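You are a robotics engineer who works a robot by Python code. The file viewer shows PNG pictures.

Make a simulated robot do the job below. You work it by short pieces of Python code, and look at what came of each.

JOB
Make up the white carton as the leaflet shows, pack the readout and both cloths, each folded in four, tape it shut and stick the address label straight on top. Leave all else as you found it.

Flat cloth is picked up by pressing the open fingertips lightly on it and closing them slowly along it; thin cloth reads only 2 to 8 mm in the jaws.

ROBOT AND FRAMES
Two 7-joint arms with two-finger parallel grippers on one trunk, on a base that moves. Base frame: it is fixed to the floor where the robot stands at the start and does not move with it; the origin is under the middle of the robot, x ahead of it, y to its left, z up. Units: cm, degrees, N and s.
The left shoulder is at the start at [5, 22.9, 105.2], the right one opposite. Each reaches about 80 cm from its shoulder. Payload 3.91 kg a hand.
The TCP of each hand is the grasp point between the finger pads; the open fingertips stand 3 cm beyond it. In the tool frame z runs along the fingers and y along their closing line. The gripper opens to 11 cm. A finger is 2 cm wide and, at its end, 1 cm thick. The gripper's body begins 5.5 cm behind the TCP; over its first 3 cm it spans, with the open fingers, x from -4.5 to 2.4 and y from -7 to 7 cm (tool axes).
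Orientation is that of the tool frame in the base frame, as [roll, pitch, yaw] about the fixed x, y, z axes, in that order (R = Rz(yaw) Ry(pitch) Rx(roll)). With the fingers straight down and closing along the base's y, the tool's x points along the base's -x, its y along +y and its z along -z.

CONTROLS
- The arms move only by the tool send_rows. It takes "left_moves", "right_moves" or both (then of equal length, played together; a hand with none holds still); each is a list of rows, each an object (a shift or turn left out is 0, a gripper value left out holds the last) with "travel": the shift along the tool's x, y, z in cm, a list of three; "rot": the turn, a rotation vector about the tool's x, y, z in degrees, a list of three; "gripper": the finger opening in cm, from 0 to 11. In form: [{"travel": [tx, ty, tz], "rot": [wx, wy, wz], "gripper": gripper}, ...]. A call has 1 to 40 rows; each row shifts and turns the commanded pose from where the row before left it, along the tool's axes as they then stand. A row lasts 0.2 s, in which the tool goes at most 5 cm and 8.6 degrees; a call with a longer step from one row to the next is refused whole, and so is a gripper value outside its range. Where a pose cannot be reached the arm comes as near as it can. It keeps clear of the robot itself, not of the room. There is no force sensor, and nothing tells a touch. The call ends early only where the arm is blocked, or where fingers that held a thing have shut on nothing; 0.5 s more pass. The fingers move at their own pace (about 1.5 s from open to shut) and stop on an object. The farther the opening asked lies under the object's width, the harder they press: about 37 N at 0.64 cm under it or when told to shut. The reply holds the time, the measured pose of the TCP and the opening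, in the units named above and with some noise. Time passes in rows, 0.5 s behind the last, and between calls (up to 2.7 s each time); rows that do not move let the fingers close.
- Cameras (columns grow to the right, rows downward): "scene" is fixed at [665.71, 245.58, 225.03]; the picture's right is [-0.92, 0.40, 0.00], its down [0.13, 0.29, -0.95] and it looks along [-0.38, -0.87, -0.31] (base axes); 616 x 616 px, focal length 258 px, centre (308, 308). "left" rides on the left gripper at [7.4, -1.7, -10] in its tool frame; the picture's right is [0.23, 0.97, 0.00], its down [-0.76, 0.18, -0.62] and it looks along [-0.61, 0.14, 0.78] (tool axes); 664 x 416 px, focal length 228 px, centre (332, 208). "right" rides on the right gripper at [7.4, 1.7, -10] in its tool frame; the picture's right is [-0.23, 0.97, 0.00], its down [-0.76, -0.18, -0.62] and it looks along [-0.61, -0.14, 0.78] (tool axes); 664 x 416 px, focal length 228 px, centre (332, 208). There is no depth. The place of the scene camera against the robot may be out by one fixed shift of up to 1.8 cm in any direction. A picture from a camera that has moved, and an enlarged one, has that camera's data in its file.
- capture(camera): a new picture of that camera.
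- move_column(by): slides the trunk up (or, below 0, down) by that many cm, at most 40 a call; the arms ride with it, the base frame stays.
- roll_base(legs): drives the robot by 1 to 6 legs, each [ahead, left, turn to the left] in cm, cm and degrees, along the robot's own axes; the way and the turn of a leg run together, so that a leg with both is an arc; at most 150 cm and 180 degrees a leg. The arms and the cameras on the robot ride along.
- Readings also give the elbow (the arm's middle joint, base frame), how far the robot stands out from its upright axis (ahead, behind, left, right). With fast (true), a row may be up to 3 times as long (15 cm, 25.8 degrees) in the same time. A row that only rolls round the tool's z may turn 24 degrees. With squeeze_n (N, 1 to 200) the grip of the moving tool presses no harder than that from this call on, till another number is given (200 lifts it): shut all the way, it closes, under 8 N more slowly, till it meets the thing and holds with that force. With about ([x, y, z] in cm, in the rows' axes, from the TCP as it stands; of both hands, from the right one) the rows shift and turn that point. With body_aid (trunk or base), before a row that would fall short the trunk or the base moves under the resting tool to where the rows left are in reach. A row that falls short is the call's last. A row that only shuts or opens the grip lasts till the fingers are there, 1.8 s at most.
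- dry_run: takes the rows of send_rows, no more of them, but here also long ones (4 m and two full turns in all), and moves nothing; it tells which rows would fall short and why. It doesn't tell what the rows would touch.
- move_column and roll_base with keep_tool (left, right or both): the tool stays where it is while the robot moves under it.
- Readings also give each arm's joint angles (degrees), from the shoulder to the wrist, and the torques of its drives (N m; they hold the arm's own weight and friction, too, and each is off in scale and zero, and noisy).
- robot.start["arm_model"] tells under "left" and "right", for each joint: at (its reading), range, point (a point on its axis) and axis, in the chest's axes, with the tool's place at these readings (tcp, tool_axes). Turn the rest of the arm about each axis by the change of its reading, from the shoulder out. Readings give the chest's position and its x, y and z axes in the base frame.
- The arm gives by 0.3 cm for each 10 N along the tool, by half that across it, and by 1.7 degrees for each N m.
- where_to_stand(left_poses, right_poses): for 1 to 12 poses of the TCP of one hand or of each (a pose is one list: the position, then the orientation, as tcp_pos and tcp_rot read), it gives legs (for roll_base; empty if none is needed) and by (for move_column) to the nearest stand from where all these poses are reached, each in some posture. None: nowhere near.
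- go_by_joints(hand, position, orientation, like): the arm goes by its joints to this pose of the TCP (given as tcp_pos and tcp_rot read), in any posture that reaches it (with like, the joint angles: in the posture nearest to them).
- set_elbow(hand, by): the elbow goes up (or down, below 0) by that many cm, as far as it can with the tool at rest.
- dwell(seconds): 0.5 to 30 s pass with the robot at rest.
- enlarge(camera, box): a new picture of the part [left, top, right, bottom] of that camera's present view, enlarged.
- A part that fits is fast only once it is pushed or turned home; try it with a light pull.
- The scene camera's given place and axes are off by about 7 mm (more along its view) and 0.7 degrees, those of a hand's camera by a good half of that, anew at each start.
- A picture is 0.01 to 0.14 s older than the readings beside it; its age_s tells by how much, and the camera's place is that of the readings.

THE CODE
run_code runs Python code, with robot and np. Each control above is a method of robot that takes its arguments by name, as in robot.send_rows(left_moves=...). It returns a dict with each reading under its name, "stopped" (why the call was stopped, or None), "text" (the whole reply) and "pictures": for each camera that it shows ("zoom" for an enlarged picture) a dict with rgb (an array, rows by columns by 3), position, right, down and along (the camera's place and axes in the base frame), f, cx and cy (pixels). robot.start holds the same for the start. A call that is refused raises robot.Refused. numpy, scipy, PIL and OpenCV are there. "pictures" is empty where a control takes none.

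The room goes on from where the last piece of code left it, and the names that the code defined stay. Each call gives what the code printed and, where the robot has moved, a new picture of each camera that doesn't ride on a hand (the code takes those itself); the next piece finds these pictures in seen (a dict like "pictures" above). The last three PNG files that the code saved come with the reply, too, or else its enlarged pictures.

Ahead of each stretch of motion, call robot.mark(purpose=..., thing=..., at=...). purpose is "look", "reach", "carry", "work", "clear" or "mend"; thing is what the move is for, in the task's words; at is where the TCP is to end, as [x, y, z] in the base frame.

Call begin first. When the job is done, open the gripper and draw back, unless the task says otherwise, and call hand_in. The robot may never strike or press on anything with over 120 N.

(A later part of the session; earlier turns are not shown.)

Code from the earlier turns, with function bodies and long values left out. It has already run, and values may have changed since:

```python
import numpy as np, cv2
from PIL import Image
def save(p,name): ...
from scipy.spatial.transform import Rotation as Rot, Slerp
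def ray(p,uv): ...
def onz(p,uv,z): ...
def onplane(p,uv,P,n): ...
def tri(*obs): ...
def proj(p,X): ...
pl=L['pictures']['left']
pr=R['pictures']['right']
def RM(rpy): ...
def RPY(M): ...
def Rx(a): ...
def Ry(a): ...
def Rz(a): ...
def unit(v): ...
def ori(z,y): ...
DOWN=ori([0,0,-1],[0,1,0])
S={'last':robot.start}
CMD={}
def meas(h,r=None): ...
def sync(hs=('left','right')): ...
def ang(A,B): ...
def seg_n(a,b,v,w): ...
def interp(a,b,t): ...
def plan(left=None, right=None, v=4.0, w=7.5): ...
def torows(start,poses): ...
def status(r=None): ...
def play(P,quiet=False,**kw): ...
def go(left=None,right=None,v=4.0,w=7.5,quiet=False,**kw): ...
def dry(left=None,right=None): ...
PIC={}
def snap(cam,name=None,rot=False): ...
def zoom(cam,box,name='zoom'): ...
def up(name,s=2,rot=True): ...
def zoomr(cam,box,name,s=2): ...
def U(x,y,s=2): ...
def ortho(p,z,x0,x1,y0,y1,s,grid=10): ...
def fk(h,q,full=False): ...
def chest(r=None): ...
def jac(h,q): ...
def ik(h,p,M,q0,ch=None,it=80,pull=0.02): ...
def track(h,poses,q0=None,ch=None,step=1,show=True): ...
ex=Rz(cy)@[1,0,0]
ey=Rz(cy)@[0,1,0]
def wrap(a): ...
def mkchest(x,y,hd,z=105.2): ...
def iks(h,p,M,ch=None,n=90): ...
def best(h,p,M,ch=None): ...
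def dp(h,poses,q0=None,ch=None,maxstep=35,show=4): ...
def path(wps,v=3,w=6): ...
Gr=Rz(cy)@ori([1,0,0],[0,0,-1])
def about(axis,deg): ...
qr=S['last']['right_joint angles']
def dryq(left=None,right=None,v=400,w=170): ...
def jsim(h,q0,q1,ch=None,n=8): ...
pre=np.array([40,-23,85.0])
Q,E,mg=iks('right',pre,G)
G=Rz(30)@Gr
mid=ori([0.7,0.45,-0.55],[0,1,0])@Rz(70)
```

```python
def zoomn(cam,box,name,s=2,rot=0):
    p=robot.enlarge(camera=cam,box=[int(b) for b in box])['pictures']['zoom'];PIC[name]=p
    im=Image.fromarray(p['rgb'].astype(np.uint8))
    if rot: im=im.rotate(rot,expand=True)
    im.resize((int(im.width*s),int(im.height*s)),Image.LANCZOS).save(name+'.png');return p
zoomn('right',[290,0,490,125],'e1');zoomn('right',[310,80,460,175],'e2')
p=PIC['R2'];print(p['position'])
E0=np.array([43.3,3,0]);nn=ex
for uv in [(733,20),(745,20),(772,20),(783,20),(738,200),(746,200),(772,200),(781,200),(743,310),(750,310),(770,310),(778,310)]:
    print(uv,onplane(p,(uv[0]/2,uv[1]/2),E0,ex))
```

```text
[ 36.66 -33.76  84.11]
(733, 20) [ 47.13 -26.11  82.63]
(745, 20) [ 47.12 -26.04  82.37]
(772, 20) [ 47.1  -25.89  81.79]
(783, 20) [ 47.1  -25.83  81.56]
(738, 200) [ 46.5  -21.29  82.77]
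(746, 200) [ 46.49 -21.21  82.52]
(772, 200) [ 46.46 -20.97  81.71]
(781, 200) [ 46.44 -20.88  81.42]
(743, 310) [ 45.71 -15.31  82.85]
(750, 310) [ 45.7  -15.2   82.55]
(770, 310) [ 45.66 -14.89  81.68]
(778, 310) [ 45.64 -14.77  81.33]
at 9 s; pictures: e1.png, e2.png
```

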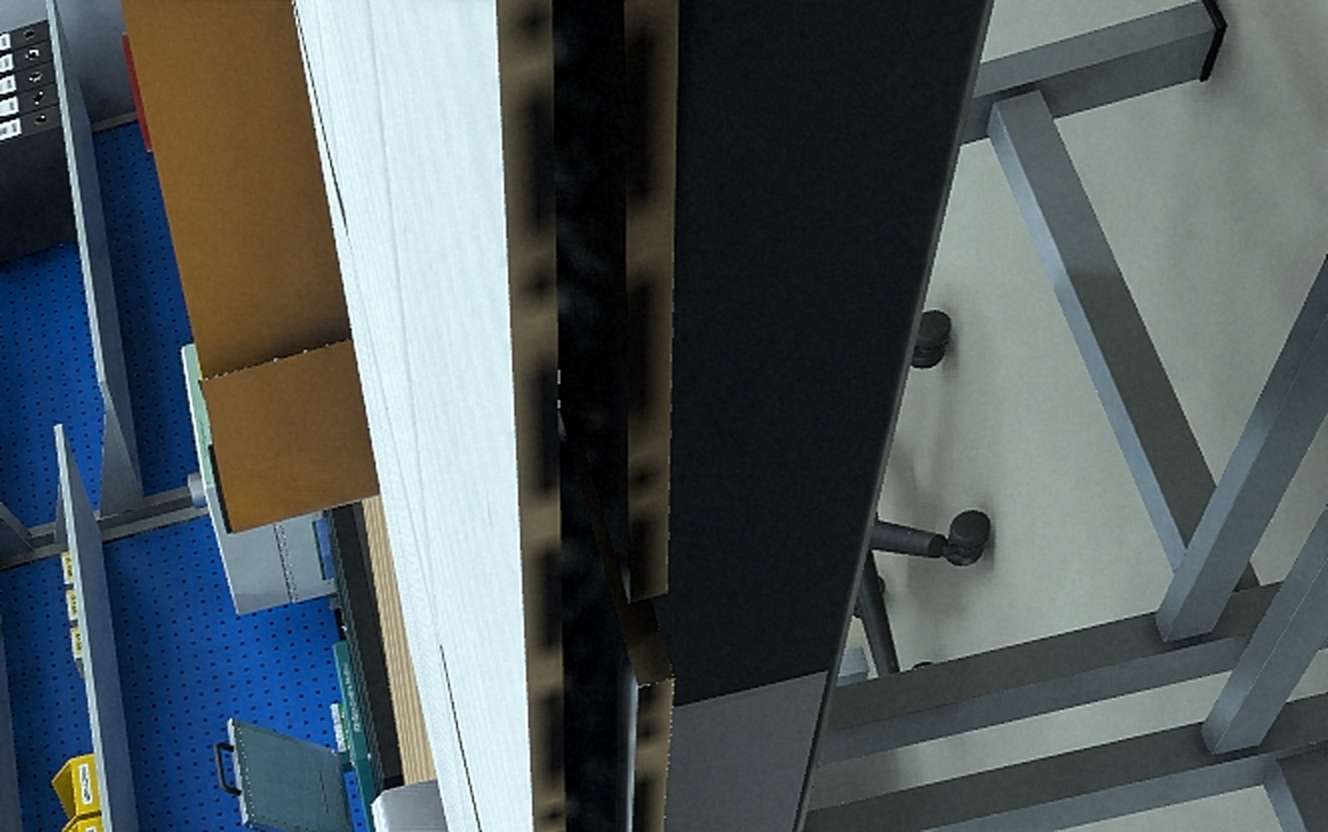

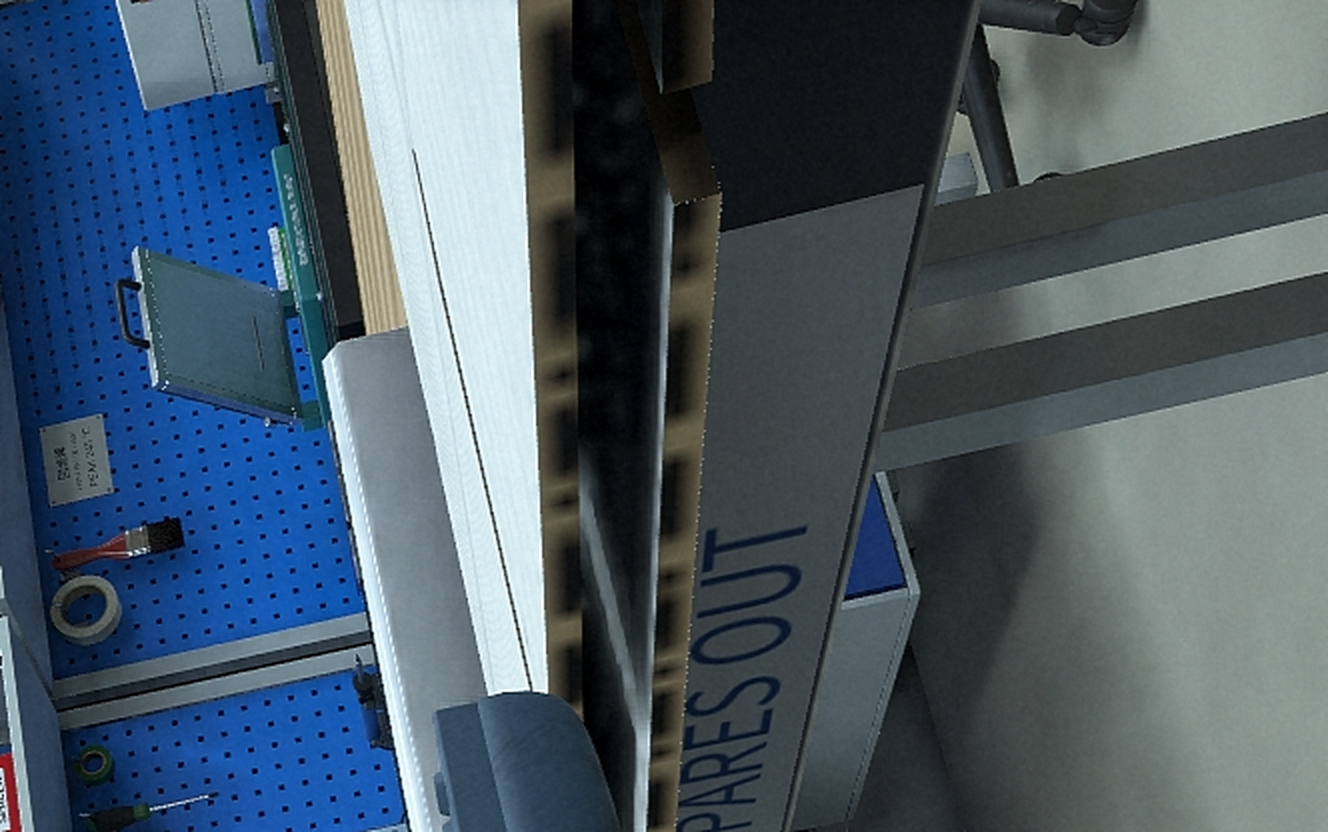

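```python
def overlay(name,pts,s=2,out=None,rot=False,lines=()):
    p=PIC[name];im=cv2.resize(p['rgb'].astype(np.uint8),None,fx=s,fy=s,interpolation=cv2.INTER_CUBIC)
    for ln in lines:
        uv=proj(p,np.array(ln,float))*s
        cv2.polylines(im,[np.round(uv).astype(np.int32)],False,(0,255,0),1,cv2.LINE_AA)
    for X in pts:
        u=proj(p,X)*s
        if np.all(np.abs(u)<1e4): cv2.circle(im,(int(round(u[0])),int(round(u[1]))),4,(255,0,0),1,cv2.LINE_AA)
    if rot: im=im[::-1,::-1]
    Image.fromarray(np.ascontiguousarray(im)).save((out or name)+'.png')
def fingerlines(h,r=None):
    r=r or S['last'];p,M=meas(h,r);g=r[h+'_opening']/2;Ls=[]
    for s in(1,-1):
        Ls.append([p+M@v for v in([1,s*g,-3],[1,s*g,3],[-1,s*g,3],[-1,s*g,-3])])
        Ls.append([p+M@v for v in([1,s*g,3],[1,s*(g+1),3],[1,s*(g+1),0])])
    return Ls
zoomn('right',[235,145,405,250],'fr');overlay('fr',[],lines=fingerlines('right'))
zoomn('left',[180,135,280,200],'fl1');overlay('fl1',[],lines=fingerlines('left'))
zoomn('left',[385,175,485,240],'fl2');overlay('fl2',[],lines=fingerlines('left'))
```

```text
at 9 s; pictures: fr.png, fl1.png, fl2.png
```

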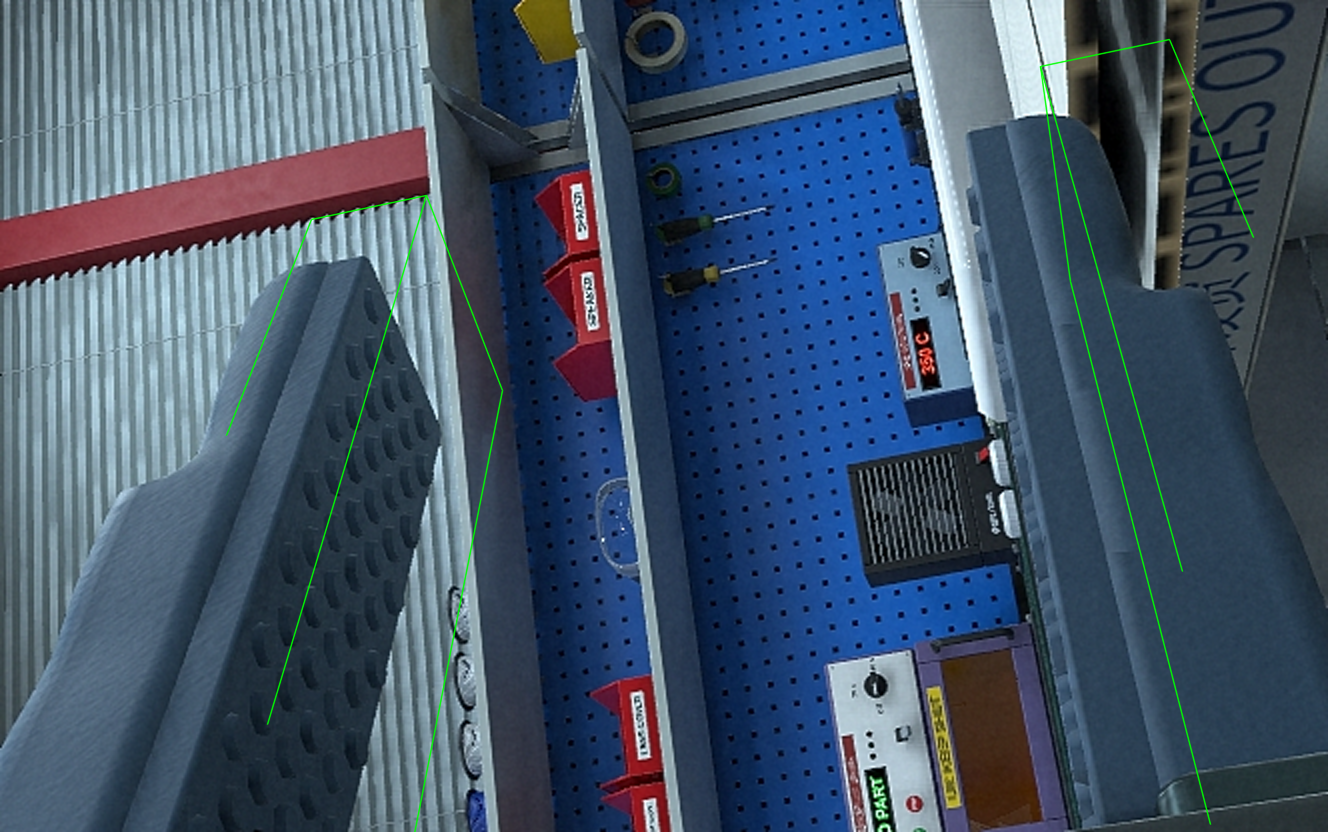

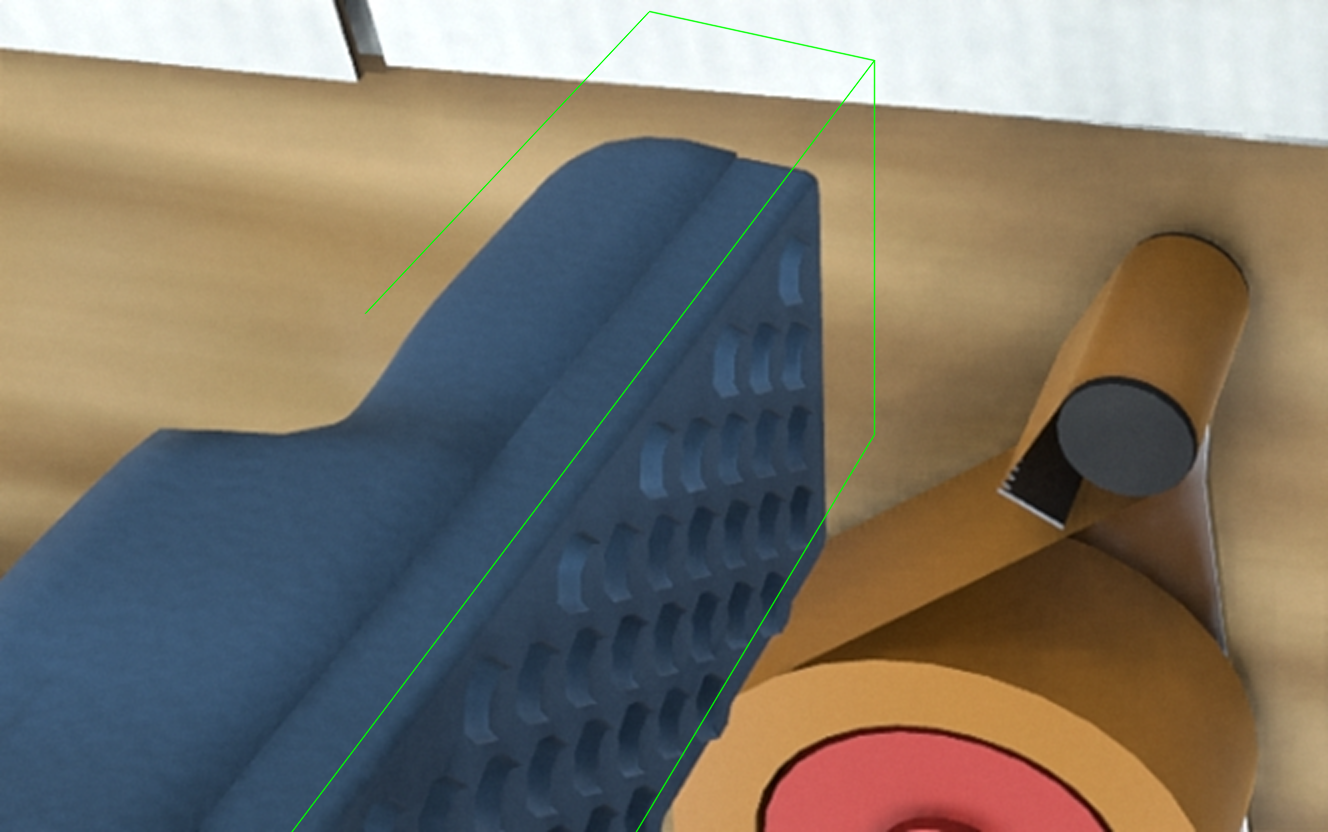

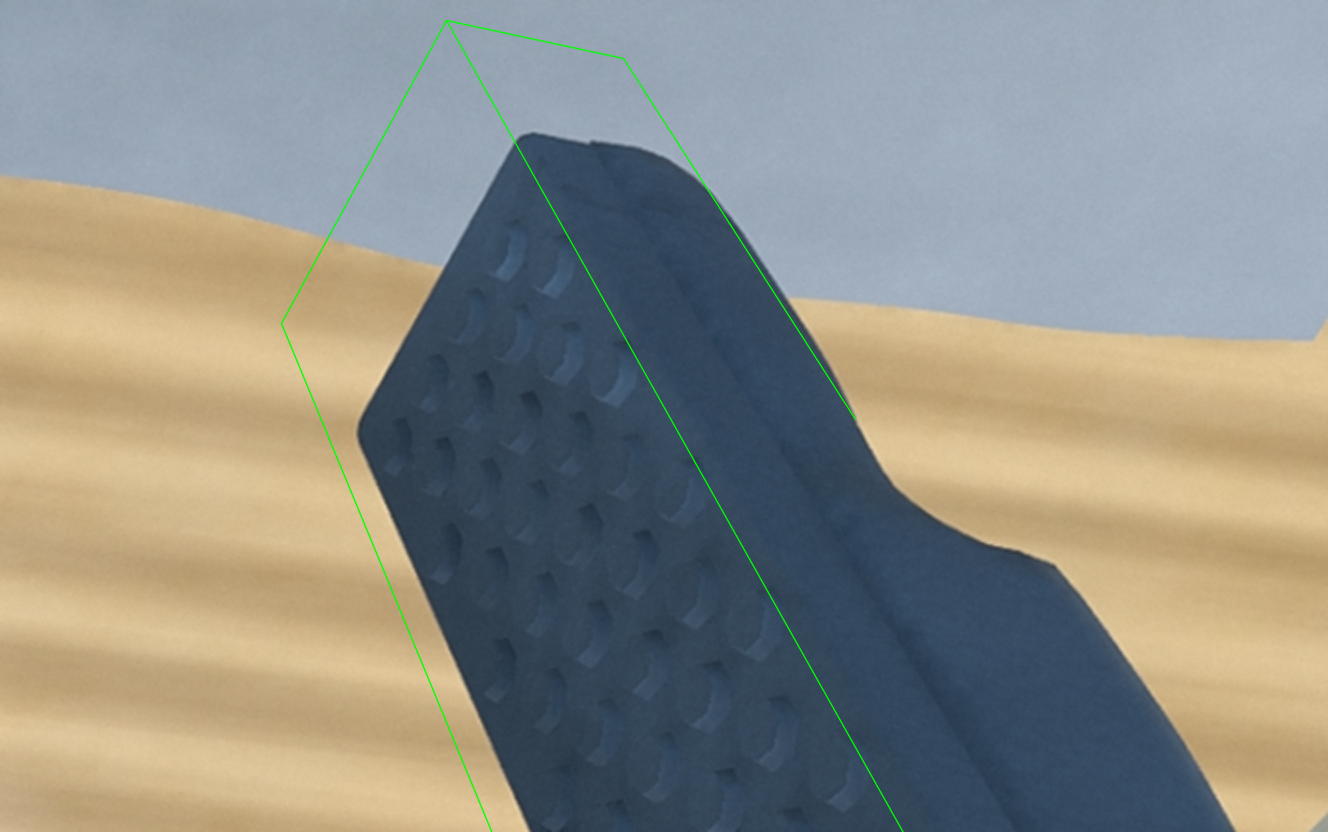

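```python
from scipy.optimize import least_squares
def camR(p): return np.stack([p['right'],p['down'],p['along']],1)
MN={}
for h,nm in(('left','L2'),('right','R2')):
    p,M=meas(h);c=PIC[nm];MN[h]=(M.T@(np.array(c['position'])-p),M.T@camR(c));print(h,MN[h])
def dirn(p,uv,ref):
    # direction of a pixel of picture p in the frame of the plain camera picture ref taken at the same pose
    return camR(ref).T@ray(p,uv)[1]
def blob(cam,uv,ref):
    p=robot.enlarge(camera=cam,box=[uv[0]-24,uv[1]-15,uv[0]+24,uv[1]+15])['pictures']['zoom'];return p
scr={'left':[(150,285),(252,296),(456,320),(526,327)],'right':[(160,303),(217,295),(379,273),(457,263)]}
SP={h:[blob(h,uv,None) for uv in scr[h]] for h in scr}
rows=[np.hstack([cv2.resize(np.clip(p['rgb'].astype(float)*2.2,0,255).astype(np.uint8),(332,208),interpolation=cv2.INTER_AREA) for p in SP[h]]) for h in scr]
Image.fromarray(np.vstack(rows)).save('o1.png')
print({k:v for k,v in SP['left'][0].items() if k!='rgb'})
```

```text
left (array([  7.29,  -1.74, -10.02]), array([[ 0.23, -0.76, -0.61],
       [ 0.97,  0.18,  0.14],
       [ 0.  , -0.63,  0.78]]))
right (array([ 7.34,  1.75, -9.95]), array([[-0.22, -0.76, -0.61],
       [ 0.97, -0.17, -0.14],
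       [ 0.  , -0.62,  0.78]]))
{'position': array([ 41.68,  12.27, 130.27]), 'right': array([-0.22,  0.97, -0.03]), 'down': array([0.69, 0.18, 0.7 ]), 'along': array([ 0.69,  0.14, -0.71]), 'f': 3154.4, 'cx': 2849.7, 'cy': -857.2, 'age_s': 0.039}
at 9 s; pictures: o1.png
```

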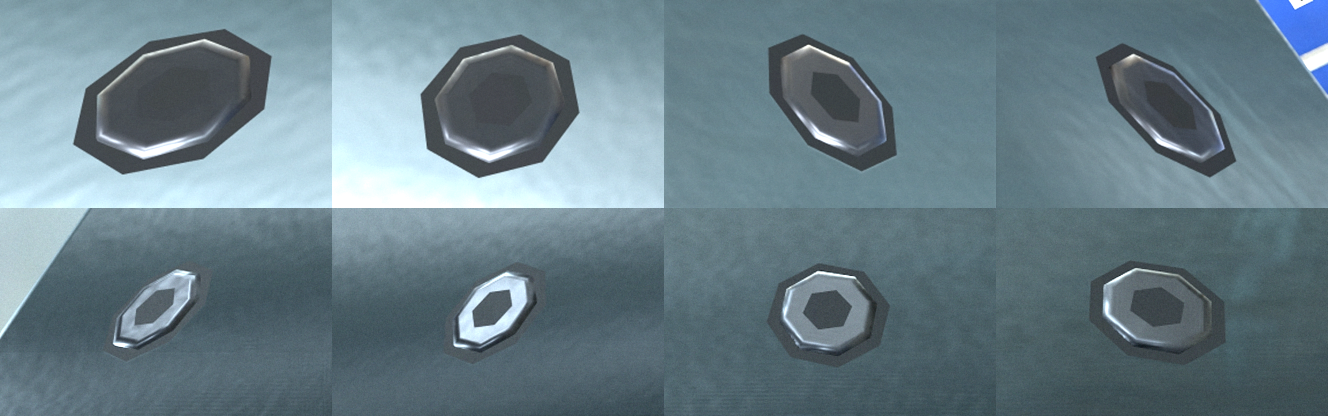

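```python
def nrm(p,uv): return np.array([(uv[0]-p['cx'])/p['f'],(uv[1]-p['cy'])/p['f']])
NOM={}
for h,sg in(('left',1),('right',-1)):
    al=unit([-7.35,1.73*sg,10.0]);al=unit([-0.6085,0.1425*sg,0.7807]);rt=unit([0.228*sg,0.9737,0]);rt=unit(rt-al*(rt@al))
    NOM[h]=(np.array([7.35,-1.72*sg,-10.0]),np.stack([rt,np.cross(al,rt),al],1))
    print(ang(NOM[h][1],MN[h][1]))
p0,M_=meas('left',robot.start);print(M_.T@(np.array(pl['position'])-p0));p0,M_=meas('right',robot.start);print(M_.T@(np.array(pr['position'])-p0))
sc={'left':[(172,99),(167,102),(171,97),(173,104)],'right':[(156,99),(161,100),(162,102),(160,99)]}
OB=[]
for h in sc:
    for i,uv in enumerate(sc[h]): OB.append((h,('s',i),nrm(SP[h][i],(uv[0]*2,uv[1]*2))))
H=lambda x,y:(x/2,y/2)
OB+=[('right',('f',1,-1,5.04),nrm(PIC['fr'],H(363,254))),('right',('f',-1,-1,5.04),nrm(PIC['fr'],H(442,432))),('right',('f',1,1,5.04),nrm(PIC['fr'],H(966,130))),
 ('left',('f',1,-1,11),nrm(PIC['fl1'],H(818,175))),('left',('f',-1,-1,11),nrm(PIC['fl1'],H(827,545))),('left',('f',1,1,11),nrm(PIC['fl2'],H(522,128))),('left',('f',-1,1,11),nrm(PIC['fl2'],H(355,432))),
 ('right',('f',1,1,11),nrm(PIC['lb_r'],U(855,340))),('right',('f',-1,-1,11),nrm(PIC['lf2'],U(1094,450))),('right',('f',1,-1,11),nrm(PIC['lf2'],U(1222,674)))]
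def res(x,show=False):
    r=[];xs,zs,y1,y2,zt,hw,go_=x[12:]
    for h,k,n in OB:
        o=0 if h=='left' else 6
        c=NOM[h][0]+x[o:o+3];Rc=NOM[h][1]@Rot.from_rotvec(np.radians(x[o+3:o+6])).as_matrix()
        X=np.array([xs,[-y2,-y1,y1,y2][k[1]],zs]) if k[0]=='s' else np.array([k[1]*hw,k[2]*(k[3]/2+go_),zt])
        v=Rc.T@(X-c);e=(v[:2]/v[2]-n)*228;r+=list(e/0.4)
        if show: print(h,k,e)
    r+=list(x[0:3]/0.4)+list(x[3:6]/0.4)+list(x[6:9]/0.4)+list(x[9:12]/0.4)+[(zt-3)/0.1,(hw-1)/0.05,go_/0.06]
    return np.array(r)
sol=least_squares(res,np.r_[np.zeros(12),2.4,-6.5,2.3,4.5,3,1,0]);res(sol.x,True);print(sol.x);print(np.sqrt(np.diag(np.linalg.inv(sol.jac.T@sol.jac))))
```

```text
0.14890273503892923
0.28055672915581076
[  7.3   -1.74 -10.07]
[ 7.29  1.75 -9.99]
left ('s', 0) [ 0.04 -0.15]
left ('s', 1) [ 0.08 -0.  ]
left ('s', 2) [-0.04  0.09]
left ('s', 3) [-0.01  0.11]
right ('s', 0) [ 0.05 -0.08]
right ('s', 1) [-0.12  0.06]
right ('s', 2) [0.03 0.01]
right ('s', 3) [0.07 0.02]
right ('f', 1, -1, 5.04) [0.45 0.05]
right ('f', -1, -1, 5.04) [ 0.01 -0.02]
right ('f', 1, 1, 5.04) [-0.02  0.11]
left ('f', 1, -1, 11) [-0.1 -0.1]
left ('f', -1, -1, 11) [-0.15  0.19]
left ('f', 1, 1, 11) [0.12 0.04]
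left ('f', -1, 1, 11) [-0.08 -0.18]
right ('f', 1, 1, 11) [-0.28 -0.19]
right ('f', -1, -1, 11) [-0.12  0.02]
right ('f', 1, -1, 11) [-0.09  0.  ]
[-0.01 -0.12  0.8   0.15 -0.22  0.48  0.61  0.77 -0.3  -0.04  0.02 -0.17  2.36 -6.43  2.54  4.62  2.97  0.98  0.08]
[0.07 0.03 0.12 0.27 0.13 0.08 0.08 0.04 0.12 0.27 0.16 0.09 0.06 0.11 0.03 0.05 0.09 0.01 0.03]
at 9 s; pictures: none, as the robot has not moved
```

```python
CAL={'left':sol.x[0:6].copy(),'right':sol.x[6:12].copy()}
def fix(p,h):
    if h not in CAL: return p
    if 'raw' not in p: p['raw']=(np.array(p['position'],float),camR(p));p['h']=h
    c,Rc=p['raw'];Mt=Rc@NOM[h][1].T
    Rn=Rc@Rot.from_rotvec(np.radians(CAL[h][3:])).as_matrix()
    p['position']=c+Mt@CAL[h][:3];p['right'],p['down'],p['along']=Rn[:,0],Rn[:,1],Rn[:,2]
    return p
for n in('L0','L1','L2','tg_l','fl1','fl2'): fix(PIC[n],'left')
for n in('R0','R1','R2','tg_r','lb_r','lf0','lf1','lf2','e1','e2','fr'): fix(PIC[n],'right')
def show(name,s=2,rot=0):
    im=Image.fromarray(PIC[name]['rgb'].astype(np.uint8))
    if rot: im=im.rotate(rot,expand=True)
    im.resize((int(im.width*s),int(im.height*s)),Image.LANCZOS).save(name+'.png')
ROT={}
def snap(cam,name,rot=0,box=None,s=2,sv=True):
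    p=robot.capture(camera=cam)['pictures'][cam] if box is None else robot.enlarge(camera=cam,box=[int(b) for b in box])['pictures']['zoom']
    PIC[name]=fix(p,cam);ROT[name]=(rot,s)
    if sv: show(name,s,rot)
    return p
def px(name,x,y):
    rot,s=ROT.get(name,(180,2));x/=s;y/=s;Hh,Ww=PIC[name]['rgb'].shape[:2]
    uv={0:(x,y),180:(Ww-x,Hh-y),90:(Ww-y,x),270:(y,Hh-x)}[rot%360]
    return PIC[name],uv
for n in('R2','e1','e2'): ROT[n]=(0,2)
for n in('L0','R0'): ROT[n]=(0,1)
print('purple far-left',tri(px('L1',1077,525),px('R1',616,587)))
print('grey far-right',tri(px('L1',617,463),px('R1',61,738)))
print('carton far-left',tri(px('L1',756,538),px('R1',216,761)))
print('carton far-right',tri(px('L1',1151,570),px('R1',658,606)))
print('carton slot end',tri(px('L1',937,632),px('R1',402,785)))
print('leaflet corner',tri(px('L1',1013,502),px('R1',558,590)))
print('hub',tri(px('tg_l',667,362),px('tg_r',729,283)))
print('roller',tri(px('tg_l',556,638),px('tg_r',420,614)))
print('blade tip',tri(px('tg_l',634,606),px('tg_r',543,543)))
print('blade root',tri(px('tg_l',595,583),px('tg_r',510,534)))
print('handle end',tri(px('tg_l',474,47),px('tg_r',745,57)))
print('near-left corner',tri(px('L0',289,51),px('R0',538,126)))
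print('top slot near end',tri(px('L0',71,31),px('R0',395,173),px('e2',547,690)))
print('low slot near end',tri(px('R0',339,185.5),px('e2',675,205)))
```

```text
purple far-left (array([ 81.41, -31.96,  81.19]), [0.16, 0.16])
grey far-right (array([77.71, 25.46, 81.23]), [0.04, 0.04])
carton far-left (array([70.4 ,  6.46, 81.69]), [0.12, 0.12])
carton far-right (array([ 75.74, -36.47,  82.52]), [0.28, 0.28])
carton slot end (array([ 63.63, -12.09,  82.05]), [0.26, 0.26])
leaflet corner (array([ 82.7 , -24.76,  81.7 ]), [0.23, 0.23])
hub (array([86.02, -0.28, 86.69]), [0.14, 0.14])
roller (array([74.23,  3.05, 86.52]), [0.12, 0.12])
blade tip (array([75.99,  0.81, 86.41]), [0.12, 0.12])
blade root (array([76.53,  1.95, 86.49]), [0.1, 0.1])
handle end (array([103.55,   6.59,  85.51]), [0.08, 0.08])
near-left corner (array([42.78,  3.08, 80.76]), [0.12, 0.12])
top slot near end (array([ 45.47, -14.38,  81.69]), [0.36, 0.42, 0.78])
low slot near end (array([ 45.85, -22.13,  81.02]), [0.11, 0.11])
at 9 s; pictures: none, as the robot has not moved
```

```python
E0=np.array([45.85,-22.13,0])
for uv in [(738,200),(746,200),(772,200),(781,200),(743,310),(750,310),(770,310),(778,310)]:
    print(uv,onplane(*px('R2',*uv),E0,ex))
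TZ=80.95
print('table edge',onz(*px('L1',58,659),TZ),onz(*px('L1',765,796),TZ),onz(*px('L0',292,101),TZ),onz(*px('L0',660,160),TZ),onz(*px('R1',1236,705),TZ),onz(*px('R1',950,828),TZ),onz(*px('R0',536,151),TZ),onz(*px('R0',54,267),TZ))
print('far edge',onz(*px('L1',470,322),TZ),onz(*px('L1',870,365),TZ),onz(*px('R1',10,606),TZ),onz(*px('R1',870,460),TZ))
print('label on edge',tri(px('L0',333,107),px('R0',553,143)))
for nm,pts,z in (('L1',[(756,538),(913,549),(919,549),(1151,570),(757,616),(937,632),(1213,660),(761,730),(973,757),(1299,797)],82.0),('L0',[(289,51),(71,31),(120,135),(293,152),(293,217),(291,258)],81.7)):
    print(nm,[list(np.round(onz(*px(nm,*q),z)[:2],1)) for q in pts])
Image.fromarray(np.vstack([ortho(PIC['L1'],81,40,112,-85,80,7,5),ortho(PIC['R1'],81,40,112,-85,80,7,5)])).save('o1.png')
```

```text
(738, 200) [ 45.94 -22.83  82.1 ]
(746, 200) [ 45.93 -22.76  81.87]
(772, 200) [ 45.9  -22.53  81.12]
(781, 200) [ 45.89 -22.45  80.85]
(743, 310) [ 45.21 -17.26  82.17]
(750, 310) [ 45.2  -17.17  81.89]
(770, 310) [ 45.16 -16.88  81.09]
(778, 310) [ 45.14 -16.77  80.76]
table edge [42.92 70.5  80.95] [47.41  3.79 80.95] [46.65  3.87 80.95] [43.6  45.59 80.95] [ 52.19 -81.51  80.95] [ 50.61 -53.15  80.95] [46.27  3.68 80.95] [ 52.05 -81.75  80.95]
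far edge [103.09  60.88  80.95] [108.07 -10.05  80.95] [104.84  55.53  80.95] [ 97.67 -77.97  80.95]
label on edge (array([47.23,  8.  , 78.03]), [0.2, 0.2])
L1 [[np.float64(70.3), np.float64(6.5)], [np.float64(73.0), np.float64(-11.3)], [np.float64(73.2), np.float64(-12.0)], [np.float64(76.5), np.float64(-37.3)], [np.float64(61.5), np.float64(5.7)], [np.float64(63.9), np.float64(-12.2)], [np.float64(67.2), np.float64(-38.4)], [np.float64(51.7), np.float64(4.6)], [np.float64(53.7), np.float64(-13.2)], [np.float64(56.8), np.float64(-39.1)]]
L0 [[np.float64(42.6), np.float64(3.3)], [np.float64(45.1), np.float64(-14.1)], [np.float64(53.7), np.float64(-13.2)], [np.float64(51.6), np.float64(4.6)], [np.float64(61.0), np.float64(5.7)], [np.float64(69.7), np.float64(6.4)]]
at 9 s; pictures: o1.png
```

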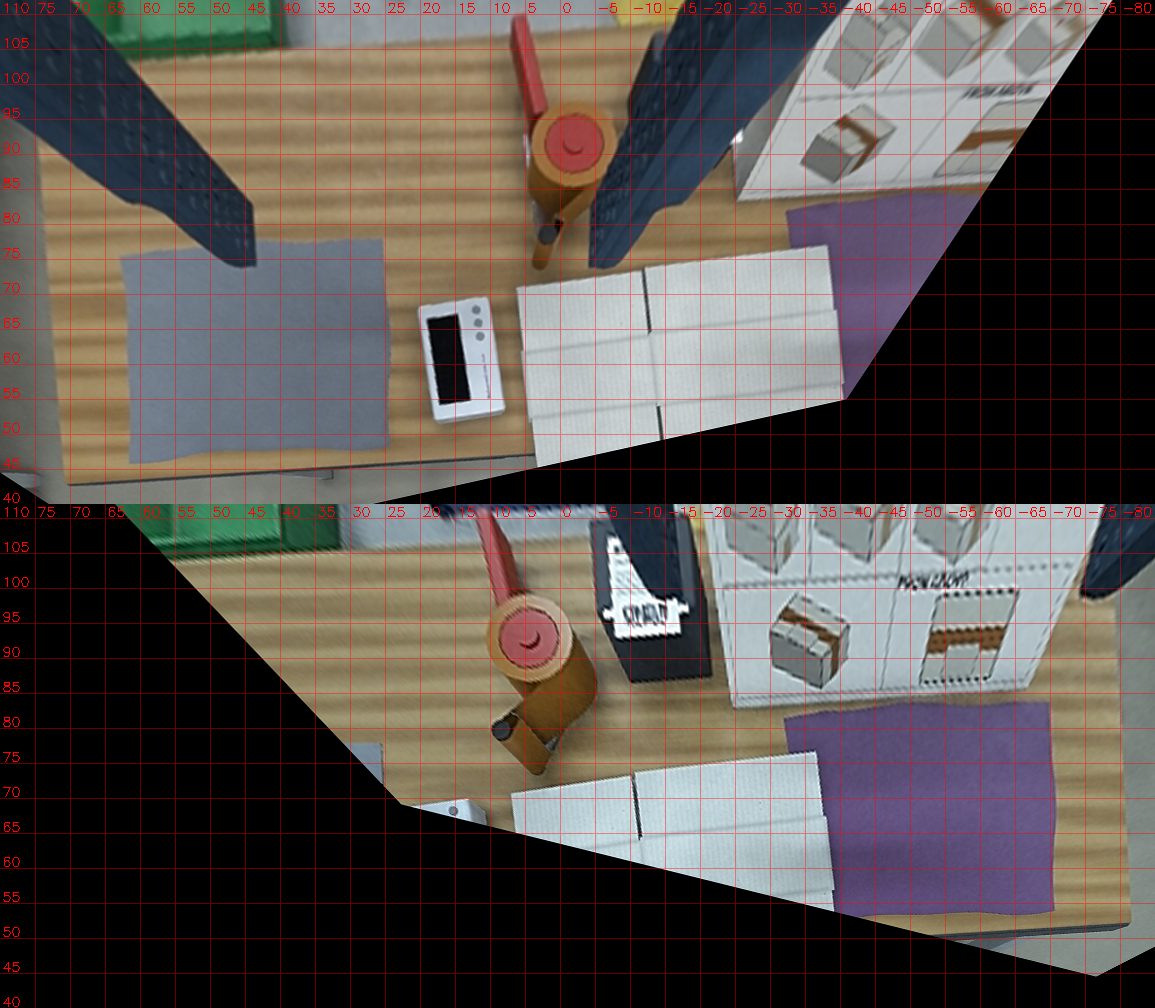

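```python
gp=np.array([44.65,-19.8,81.4])
P=plan(None,[([41,-21,82.2],G,4.0,2.5),(gp,G,None,1.5)])
play(P)
snap('right','R3',0,box=[250,60,490,210])
p=PIC['R3'];overlay('R3',[],lines=fingerlines('right'))
```

```text
left [ 49.94  13.99 121.05] [-180.     5.9  179.9] open 11.0 | off cmd [-0.03 -0.02 -0.06] 0.1 | q [134.2, 17.2, -101.5, 54.8, 120.3, -111.1, 39.4] elbow [26.9, 30.2, 125.91]
right [ 44.89 -19.7   81.39] [-89.9  -0.2 -52.9] open 4.03 | off cmd [ 0.24  0.1  -0.01] 0.5 | q [61.3, 69.8, -107.7, 116.9, 92.8, 39.1, -119.9] elbow [15.7, -51.28, 98.68]
t 10.8 base [-0.18, -0.06, -0.0] chest [-0.0, 0.0, 105.19] stopped None
at 11 s; pictures: scene, R3.png
```

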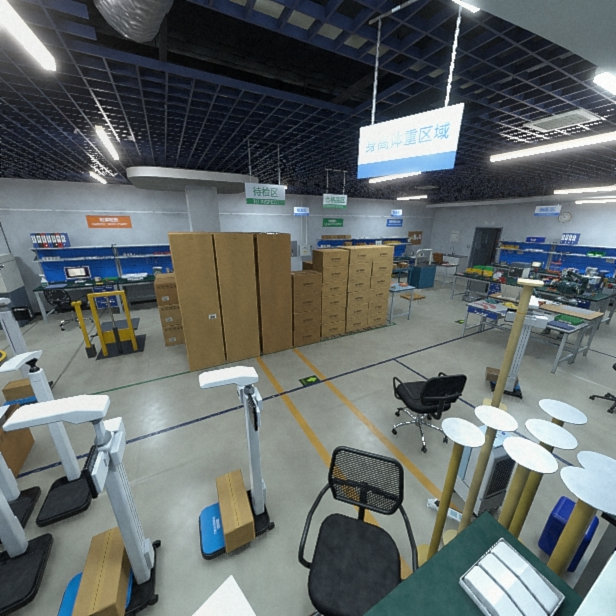

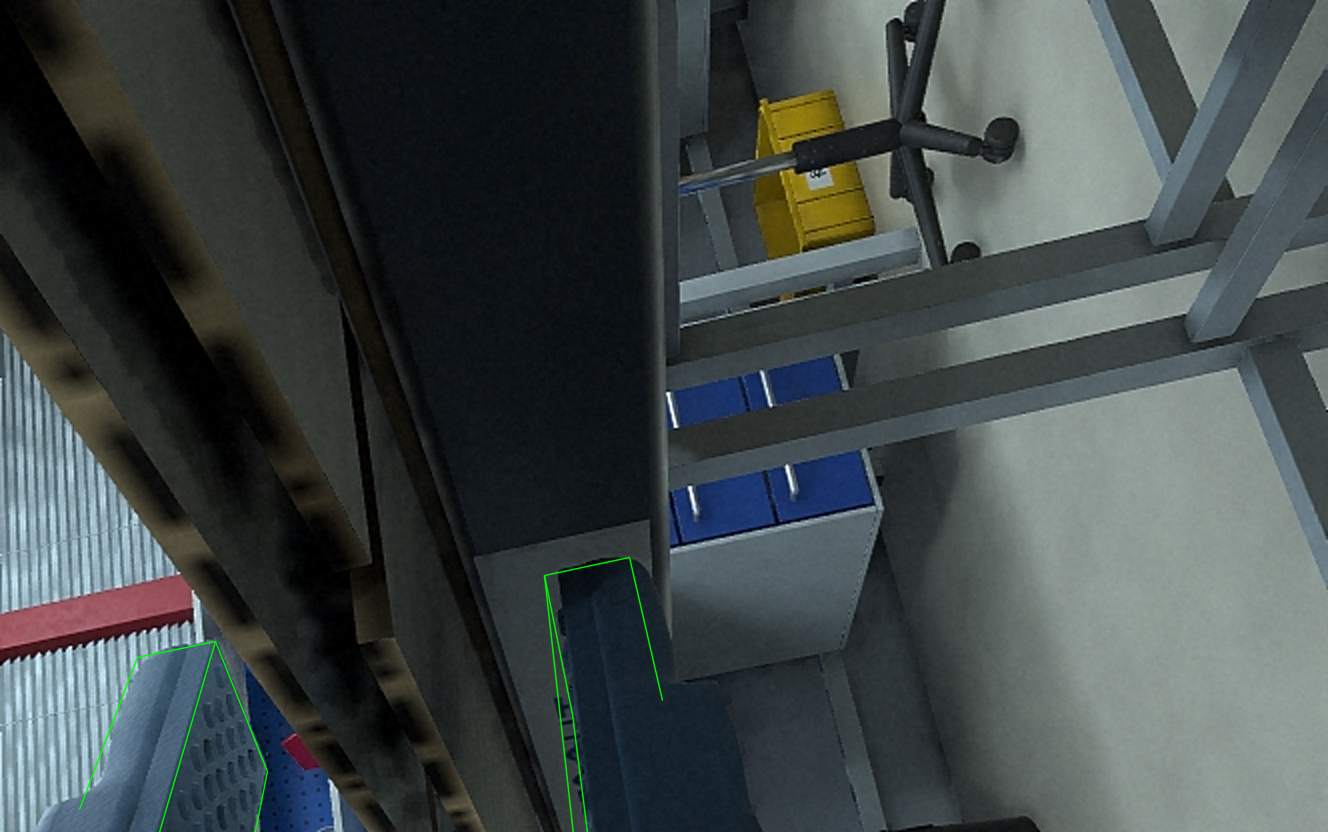

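```python
print('table face',tri(px('e2',921,184),px('R3',649,520)),'slot',tri(px('e2',720,195),px('R3',393,637)))
p,M=meas('right');print('finger corner',p+M@[1,2,3])
def grip(left=None,right=None,**kw):
    a={}
    if left is not None: a['left_moves']=[{'gripper':float(left)}]
    if right is not None: a['right_moves']=[{'gripper':float(right)}]
    r=robot.send_rows(**a,**kw);S['last']=r;status();return r
go(None,[(gp+[-0.2,0,0],G,None)],quiet=True)
grip(right=0,squeeze_n=20)
gp=CMD['right'][0].copy()
piv=np.array([72.8,-14.4,81.0])
def raised(phi,dz=0,back=0):
    A=about(ey,phi);return piv+A@(gp-piv)+[0,0,dz]-back*ex,A@G
wr=[(*raised(f,0,b),None,3.0) for f,b in((8,0.3),(16,0.6),(24,1),(32,1.5),(40,2))]
wr2=[(*raised(55,2,6),None,3.0),(*raised(72,3.5,13),None,3.0),(*raised(90,4,19),None,3.0)]
for w_ in wr+wr2: print(w_[0])
dryq(None,wr+wr2)
```

```text
table face (array([ 48.84, -17.72,  78.06]), [0.05, 0.05]) slot (array([ 46.11, -21.88,  80.7 ]), [0.04, 0.04])
finger corner [ 47.89 -18.69  79.4 ]
left [ 49.94  14.01 121.05] [-180.     5.9  179.9] open 11.0 | off cmd [-0.03  0.   -0.06] 0.1 | q [134.1, 17.3, -101.5, 54.8, 120.3, -111.1, 39.4] elbow [26.89, 30.21, 126.01]
right [ 44.66 -19.71  81.56] [-89.3  -0.2 -53. ] open 0.7 | off cmd [0.21 0.09 0.16] 0.9 | q [63.4, 69.7, -110.6, 117.2, 92.8, 40.7, -119.9] elbow [15.91, -51.31, 99.0]
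t 13.3 base [-0.18, -0.06, -0.0] chest [-0.03, 0.0, 105.23] stopped None
[ 44.49 -19.8   85.41]
[ 45.07 -19.72  89.33]
[ 46.09 -19.58  93.08]
[ 47.51 -19.4   96.61]
[ 49.41 -19.15  99.83]
[ 51.01 -18.94 106.83]
[ 51.68 -18.85 112.03]
[ 54.57 -18.47 113.81]
DRY: every row is in reach
at 13 s; pictures: scene
```

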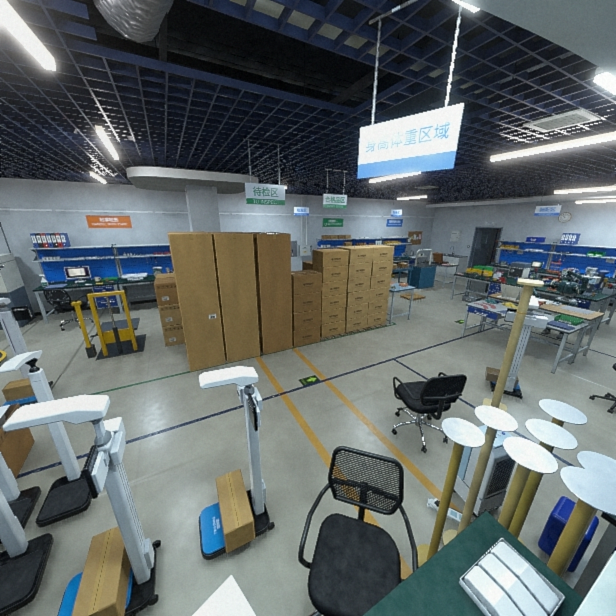

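```python
robot.mark(purpose='carry',thing='white carton',at=[54.6,-18.5,113.8])
go(None,wr)
snap('left','L3',180);snap('right','R4',0)
```

```text
left [ 49.96  13.98 121.05] [-180.     5.9  179.9] open 11.0 | off cmd [-0.01 -0.03 -0.06] 0.1 | q [134.1, 17.3, -101.5, 54.8, 120.3, -111.1, 39.4] elbow [26.89, 30.21, 126.01]
right [ 49.58 -19.08  99.85] [-125.6   18.8  -58.8] open 0.7 | off cmd [0.17 0.07 0.02] 0.5 | q [42.5, 46.2, -16.9, 119.1, 72.3, -76.1, -66.2] elbow [21.2, -44.9, 90.4]
t 17.8 base [-0.18, -0.06, -0.0] chest [-0.01, -0.02, 105.23] stopped None
at 18 s; pictures: scene, L3.png, R4.png
```

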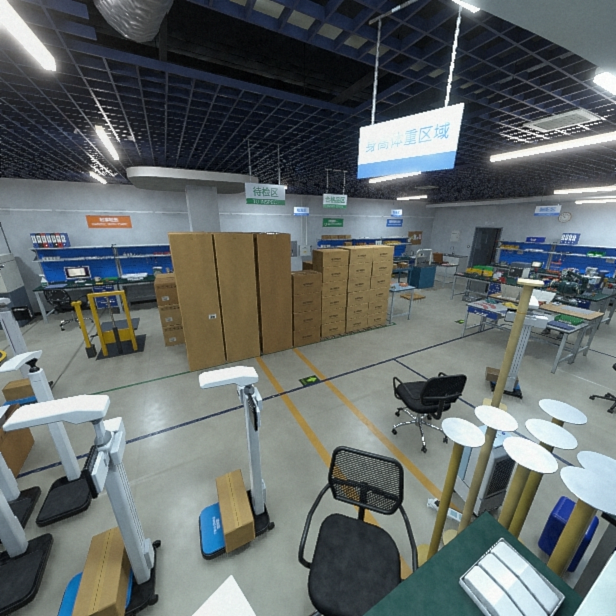

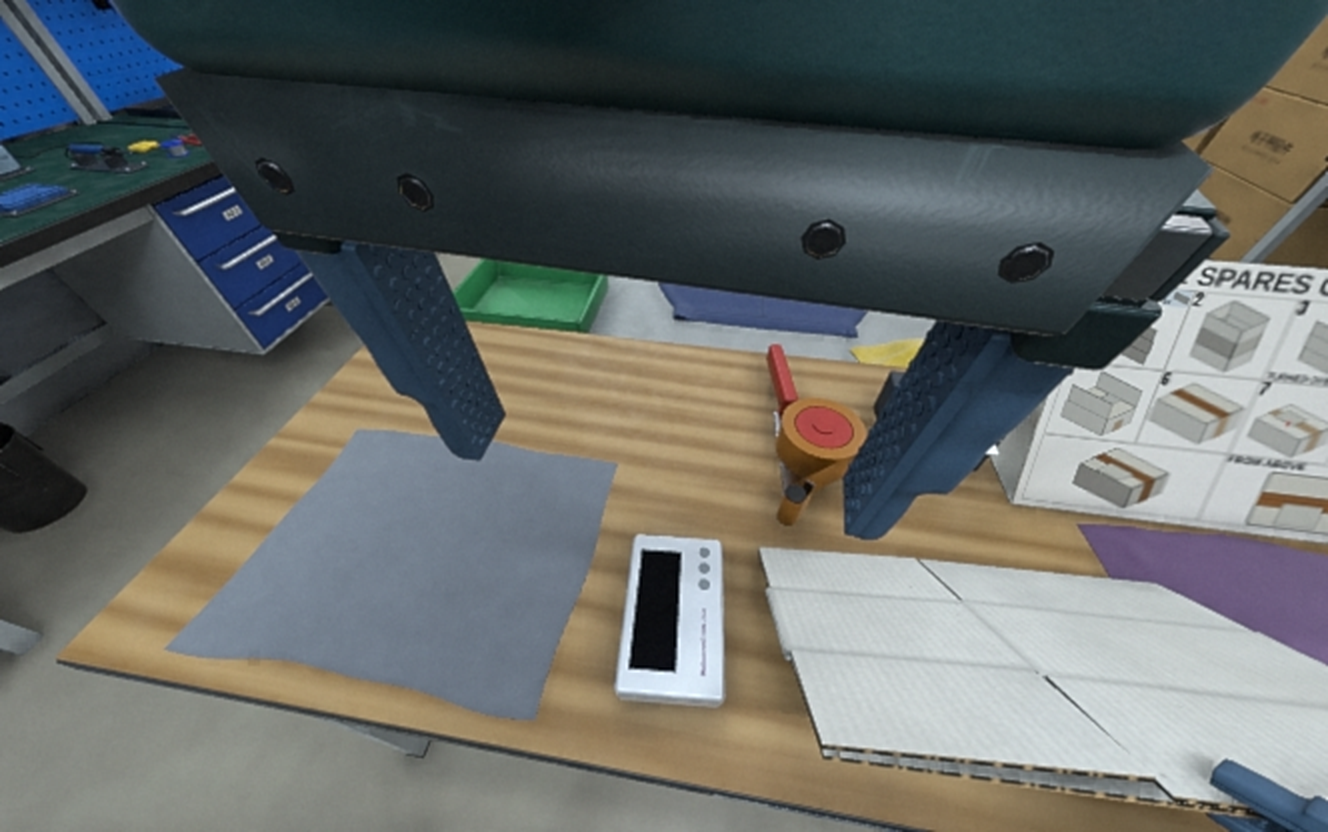

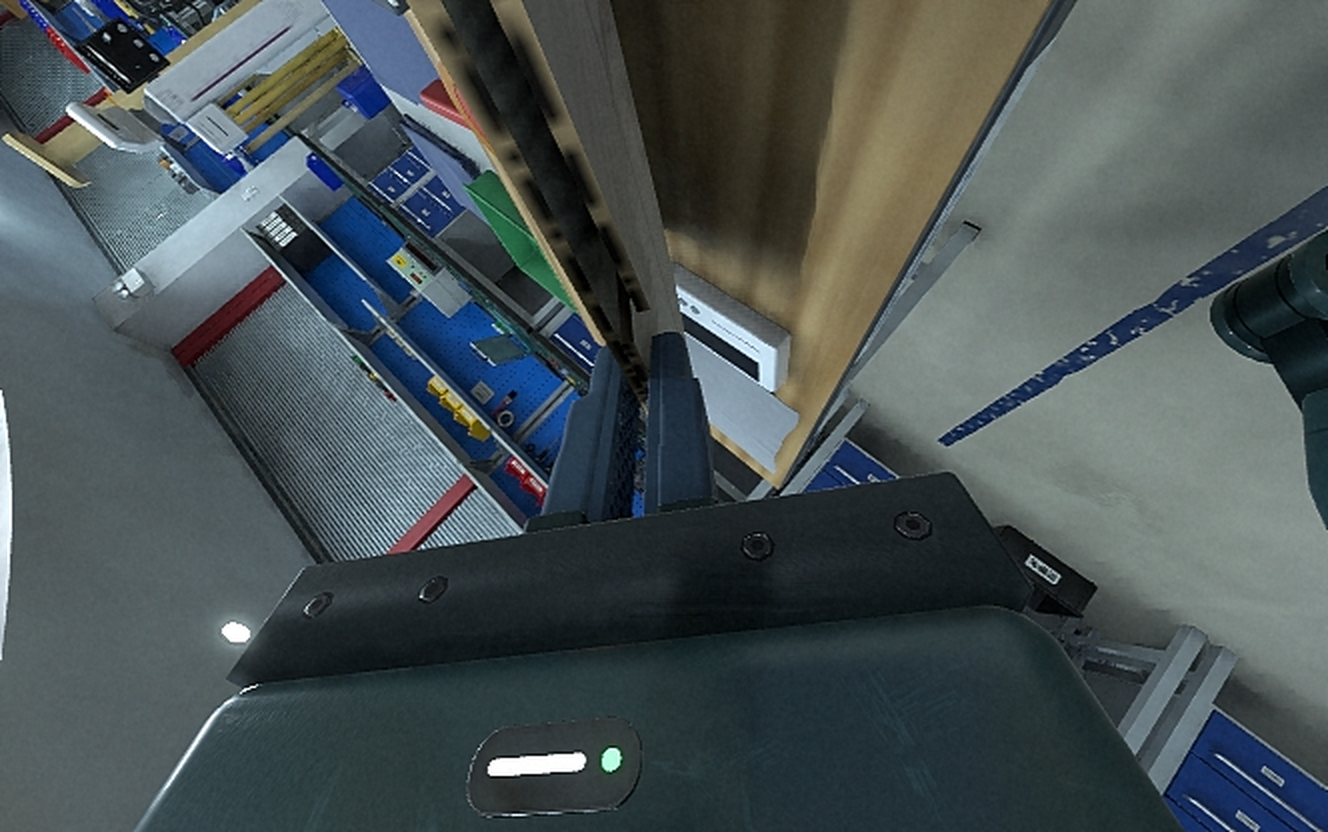

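```python
go(None,wr2)
snap('left','L4',180);snap('right','R5',0)
print('knee',tri(px('R2',1186,660),px('R4',1212,315)))
print(S['last']['stands out'])
p=snap('scene','S1',0,box=[540,270,600,330],s=1.5)
```

```text
left [ 49.98  13.98 121.03] [-180.     5.9  179.9] open 11.0 | off cmd [ 0.01 -0.03 -0.08] 0.1 | q [134.1, 17.3, -101.5, 54.9, 120.3, -111.0, 39.5] elbow [26.89, 30.21, 126.01]
right [ 54.68 -18.45 113.76] [-179.8   29.9  -82.8] open 0.68 | off cmd [ 0.11  0.02 -0.05] 0.4 | q [102.2, 26.1, -55.4, 50.8, 103.6, -115.2, -58.1] elbow [32.71, -35.1, 112.4]
t 20.0 base [-0.18, -0.06, -0.0] chest [0.01, -0.02, 105.24] stopped None
knee (array([20.97, 19.92, 45.78]), [1.18, 1.18])
[61.0, 30.0, 37.0, 42.0]
at 20 s; pictures: scene, L4.png, R5.png, S1.png
```

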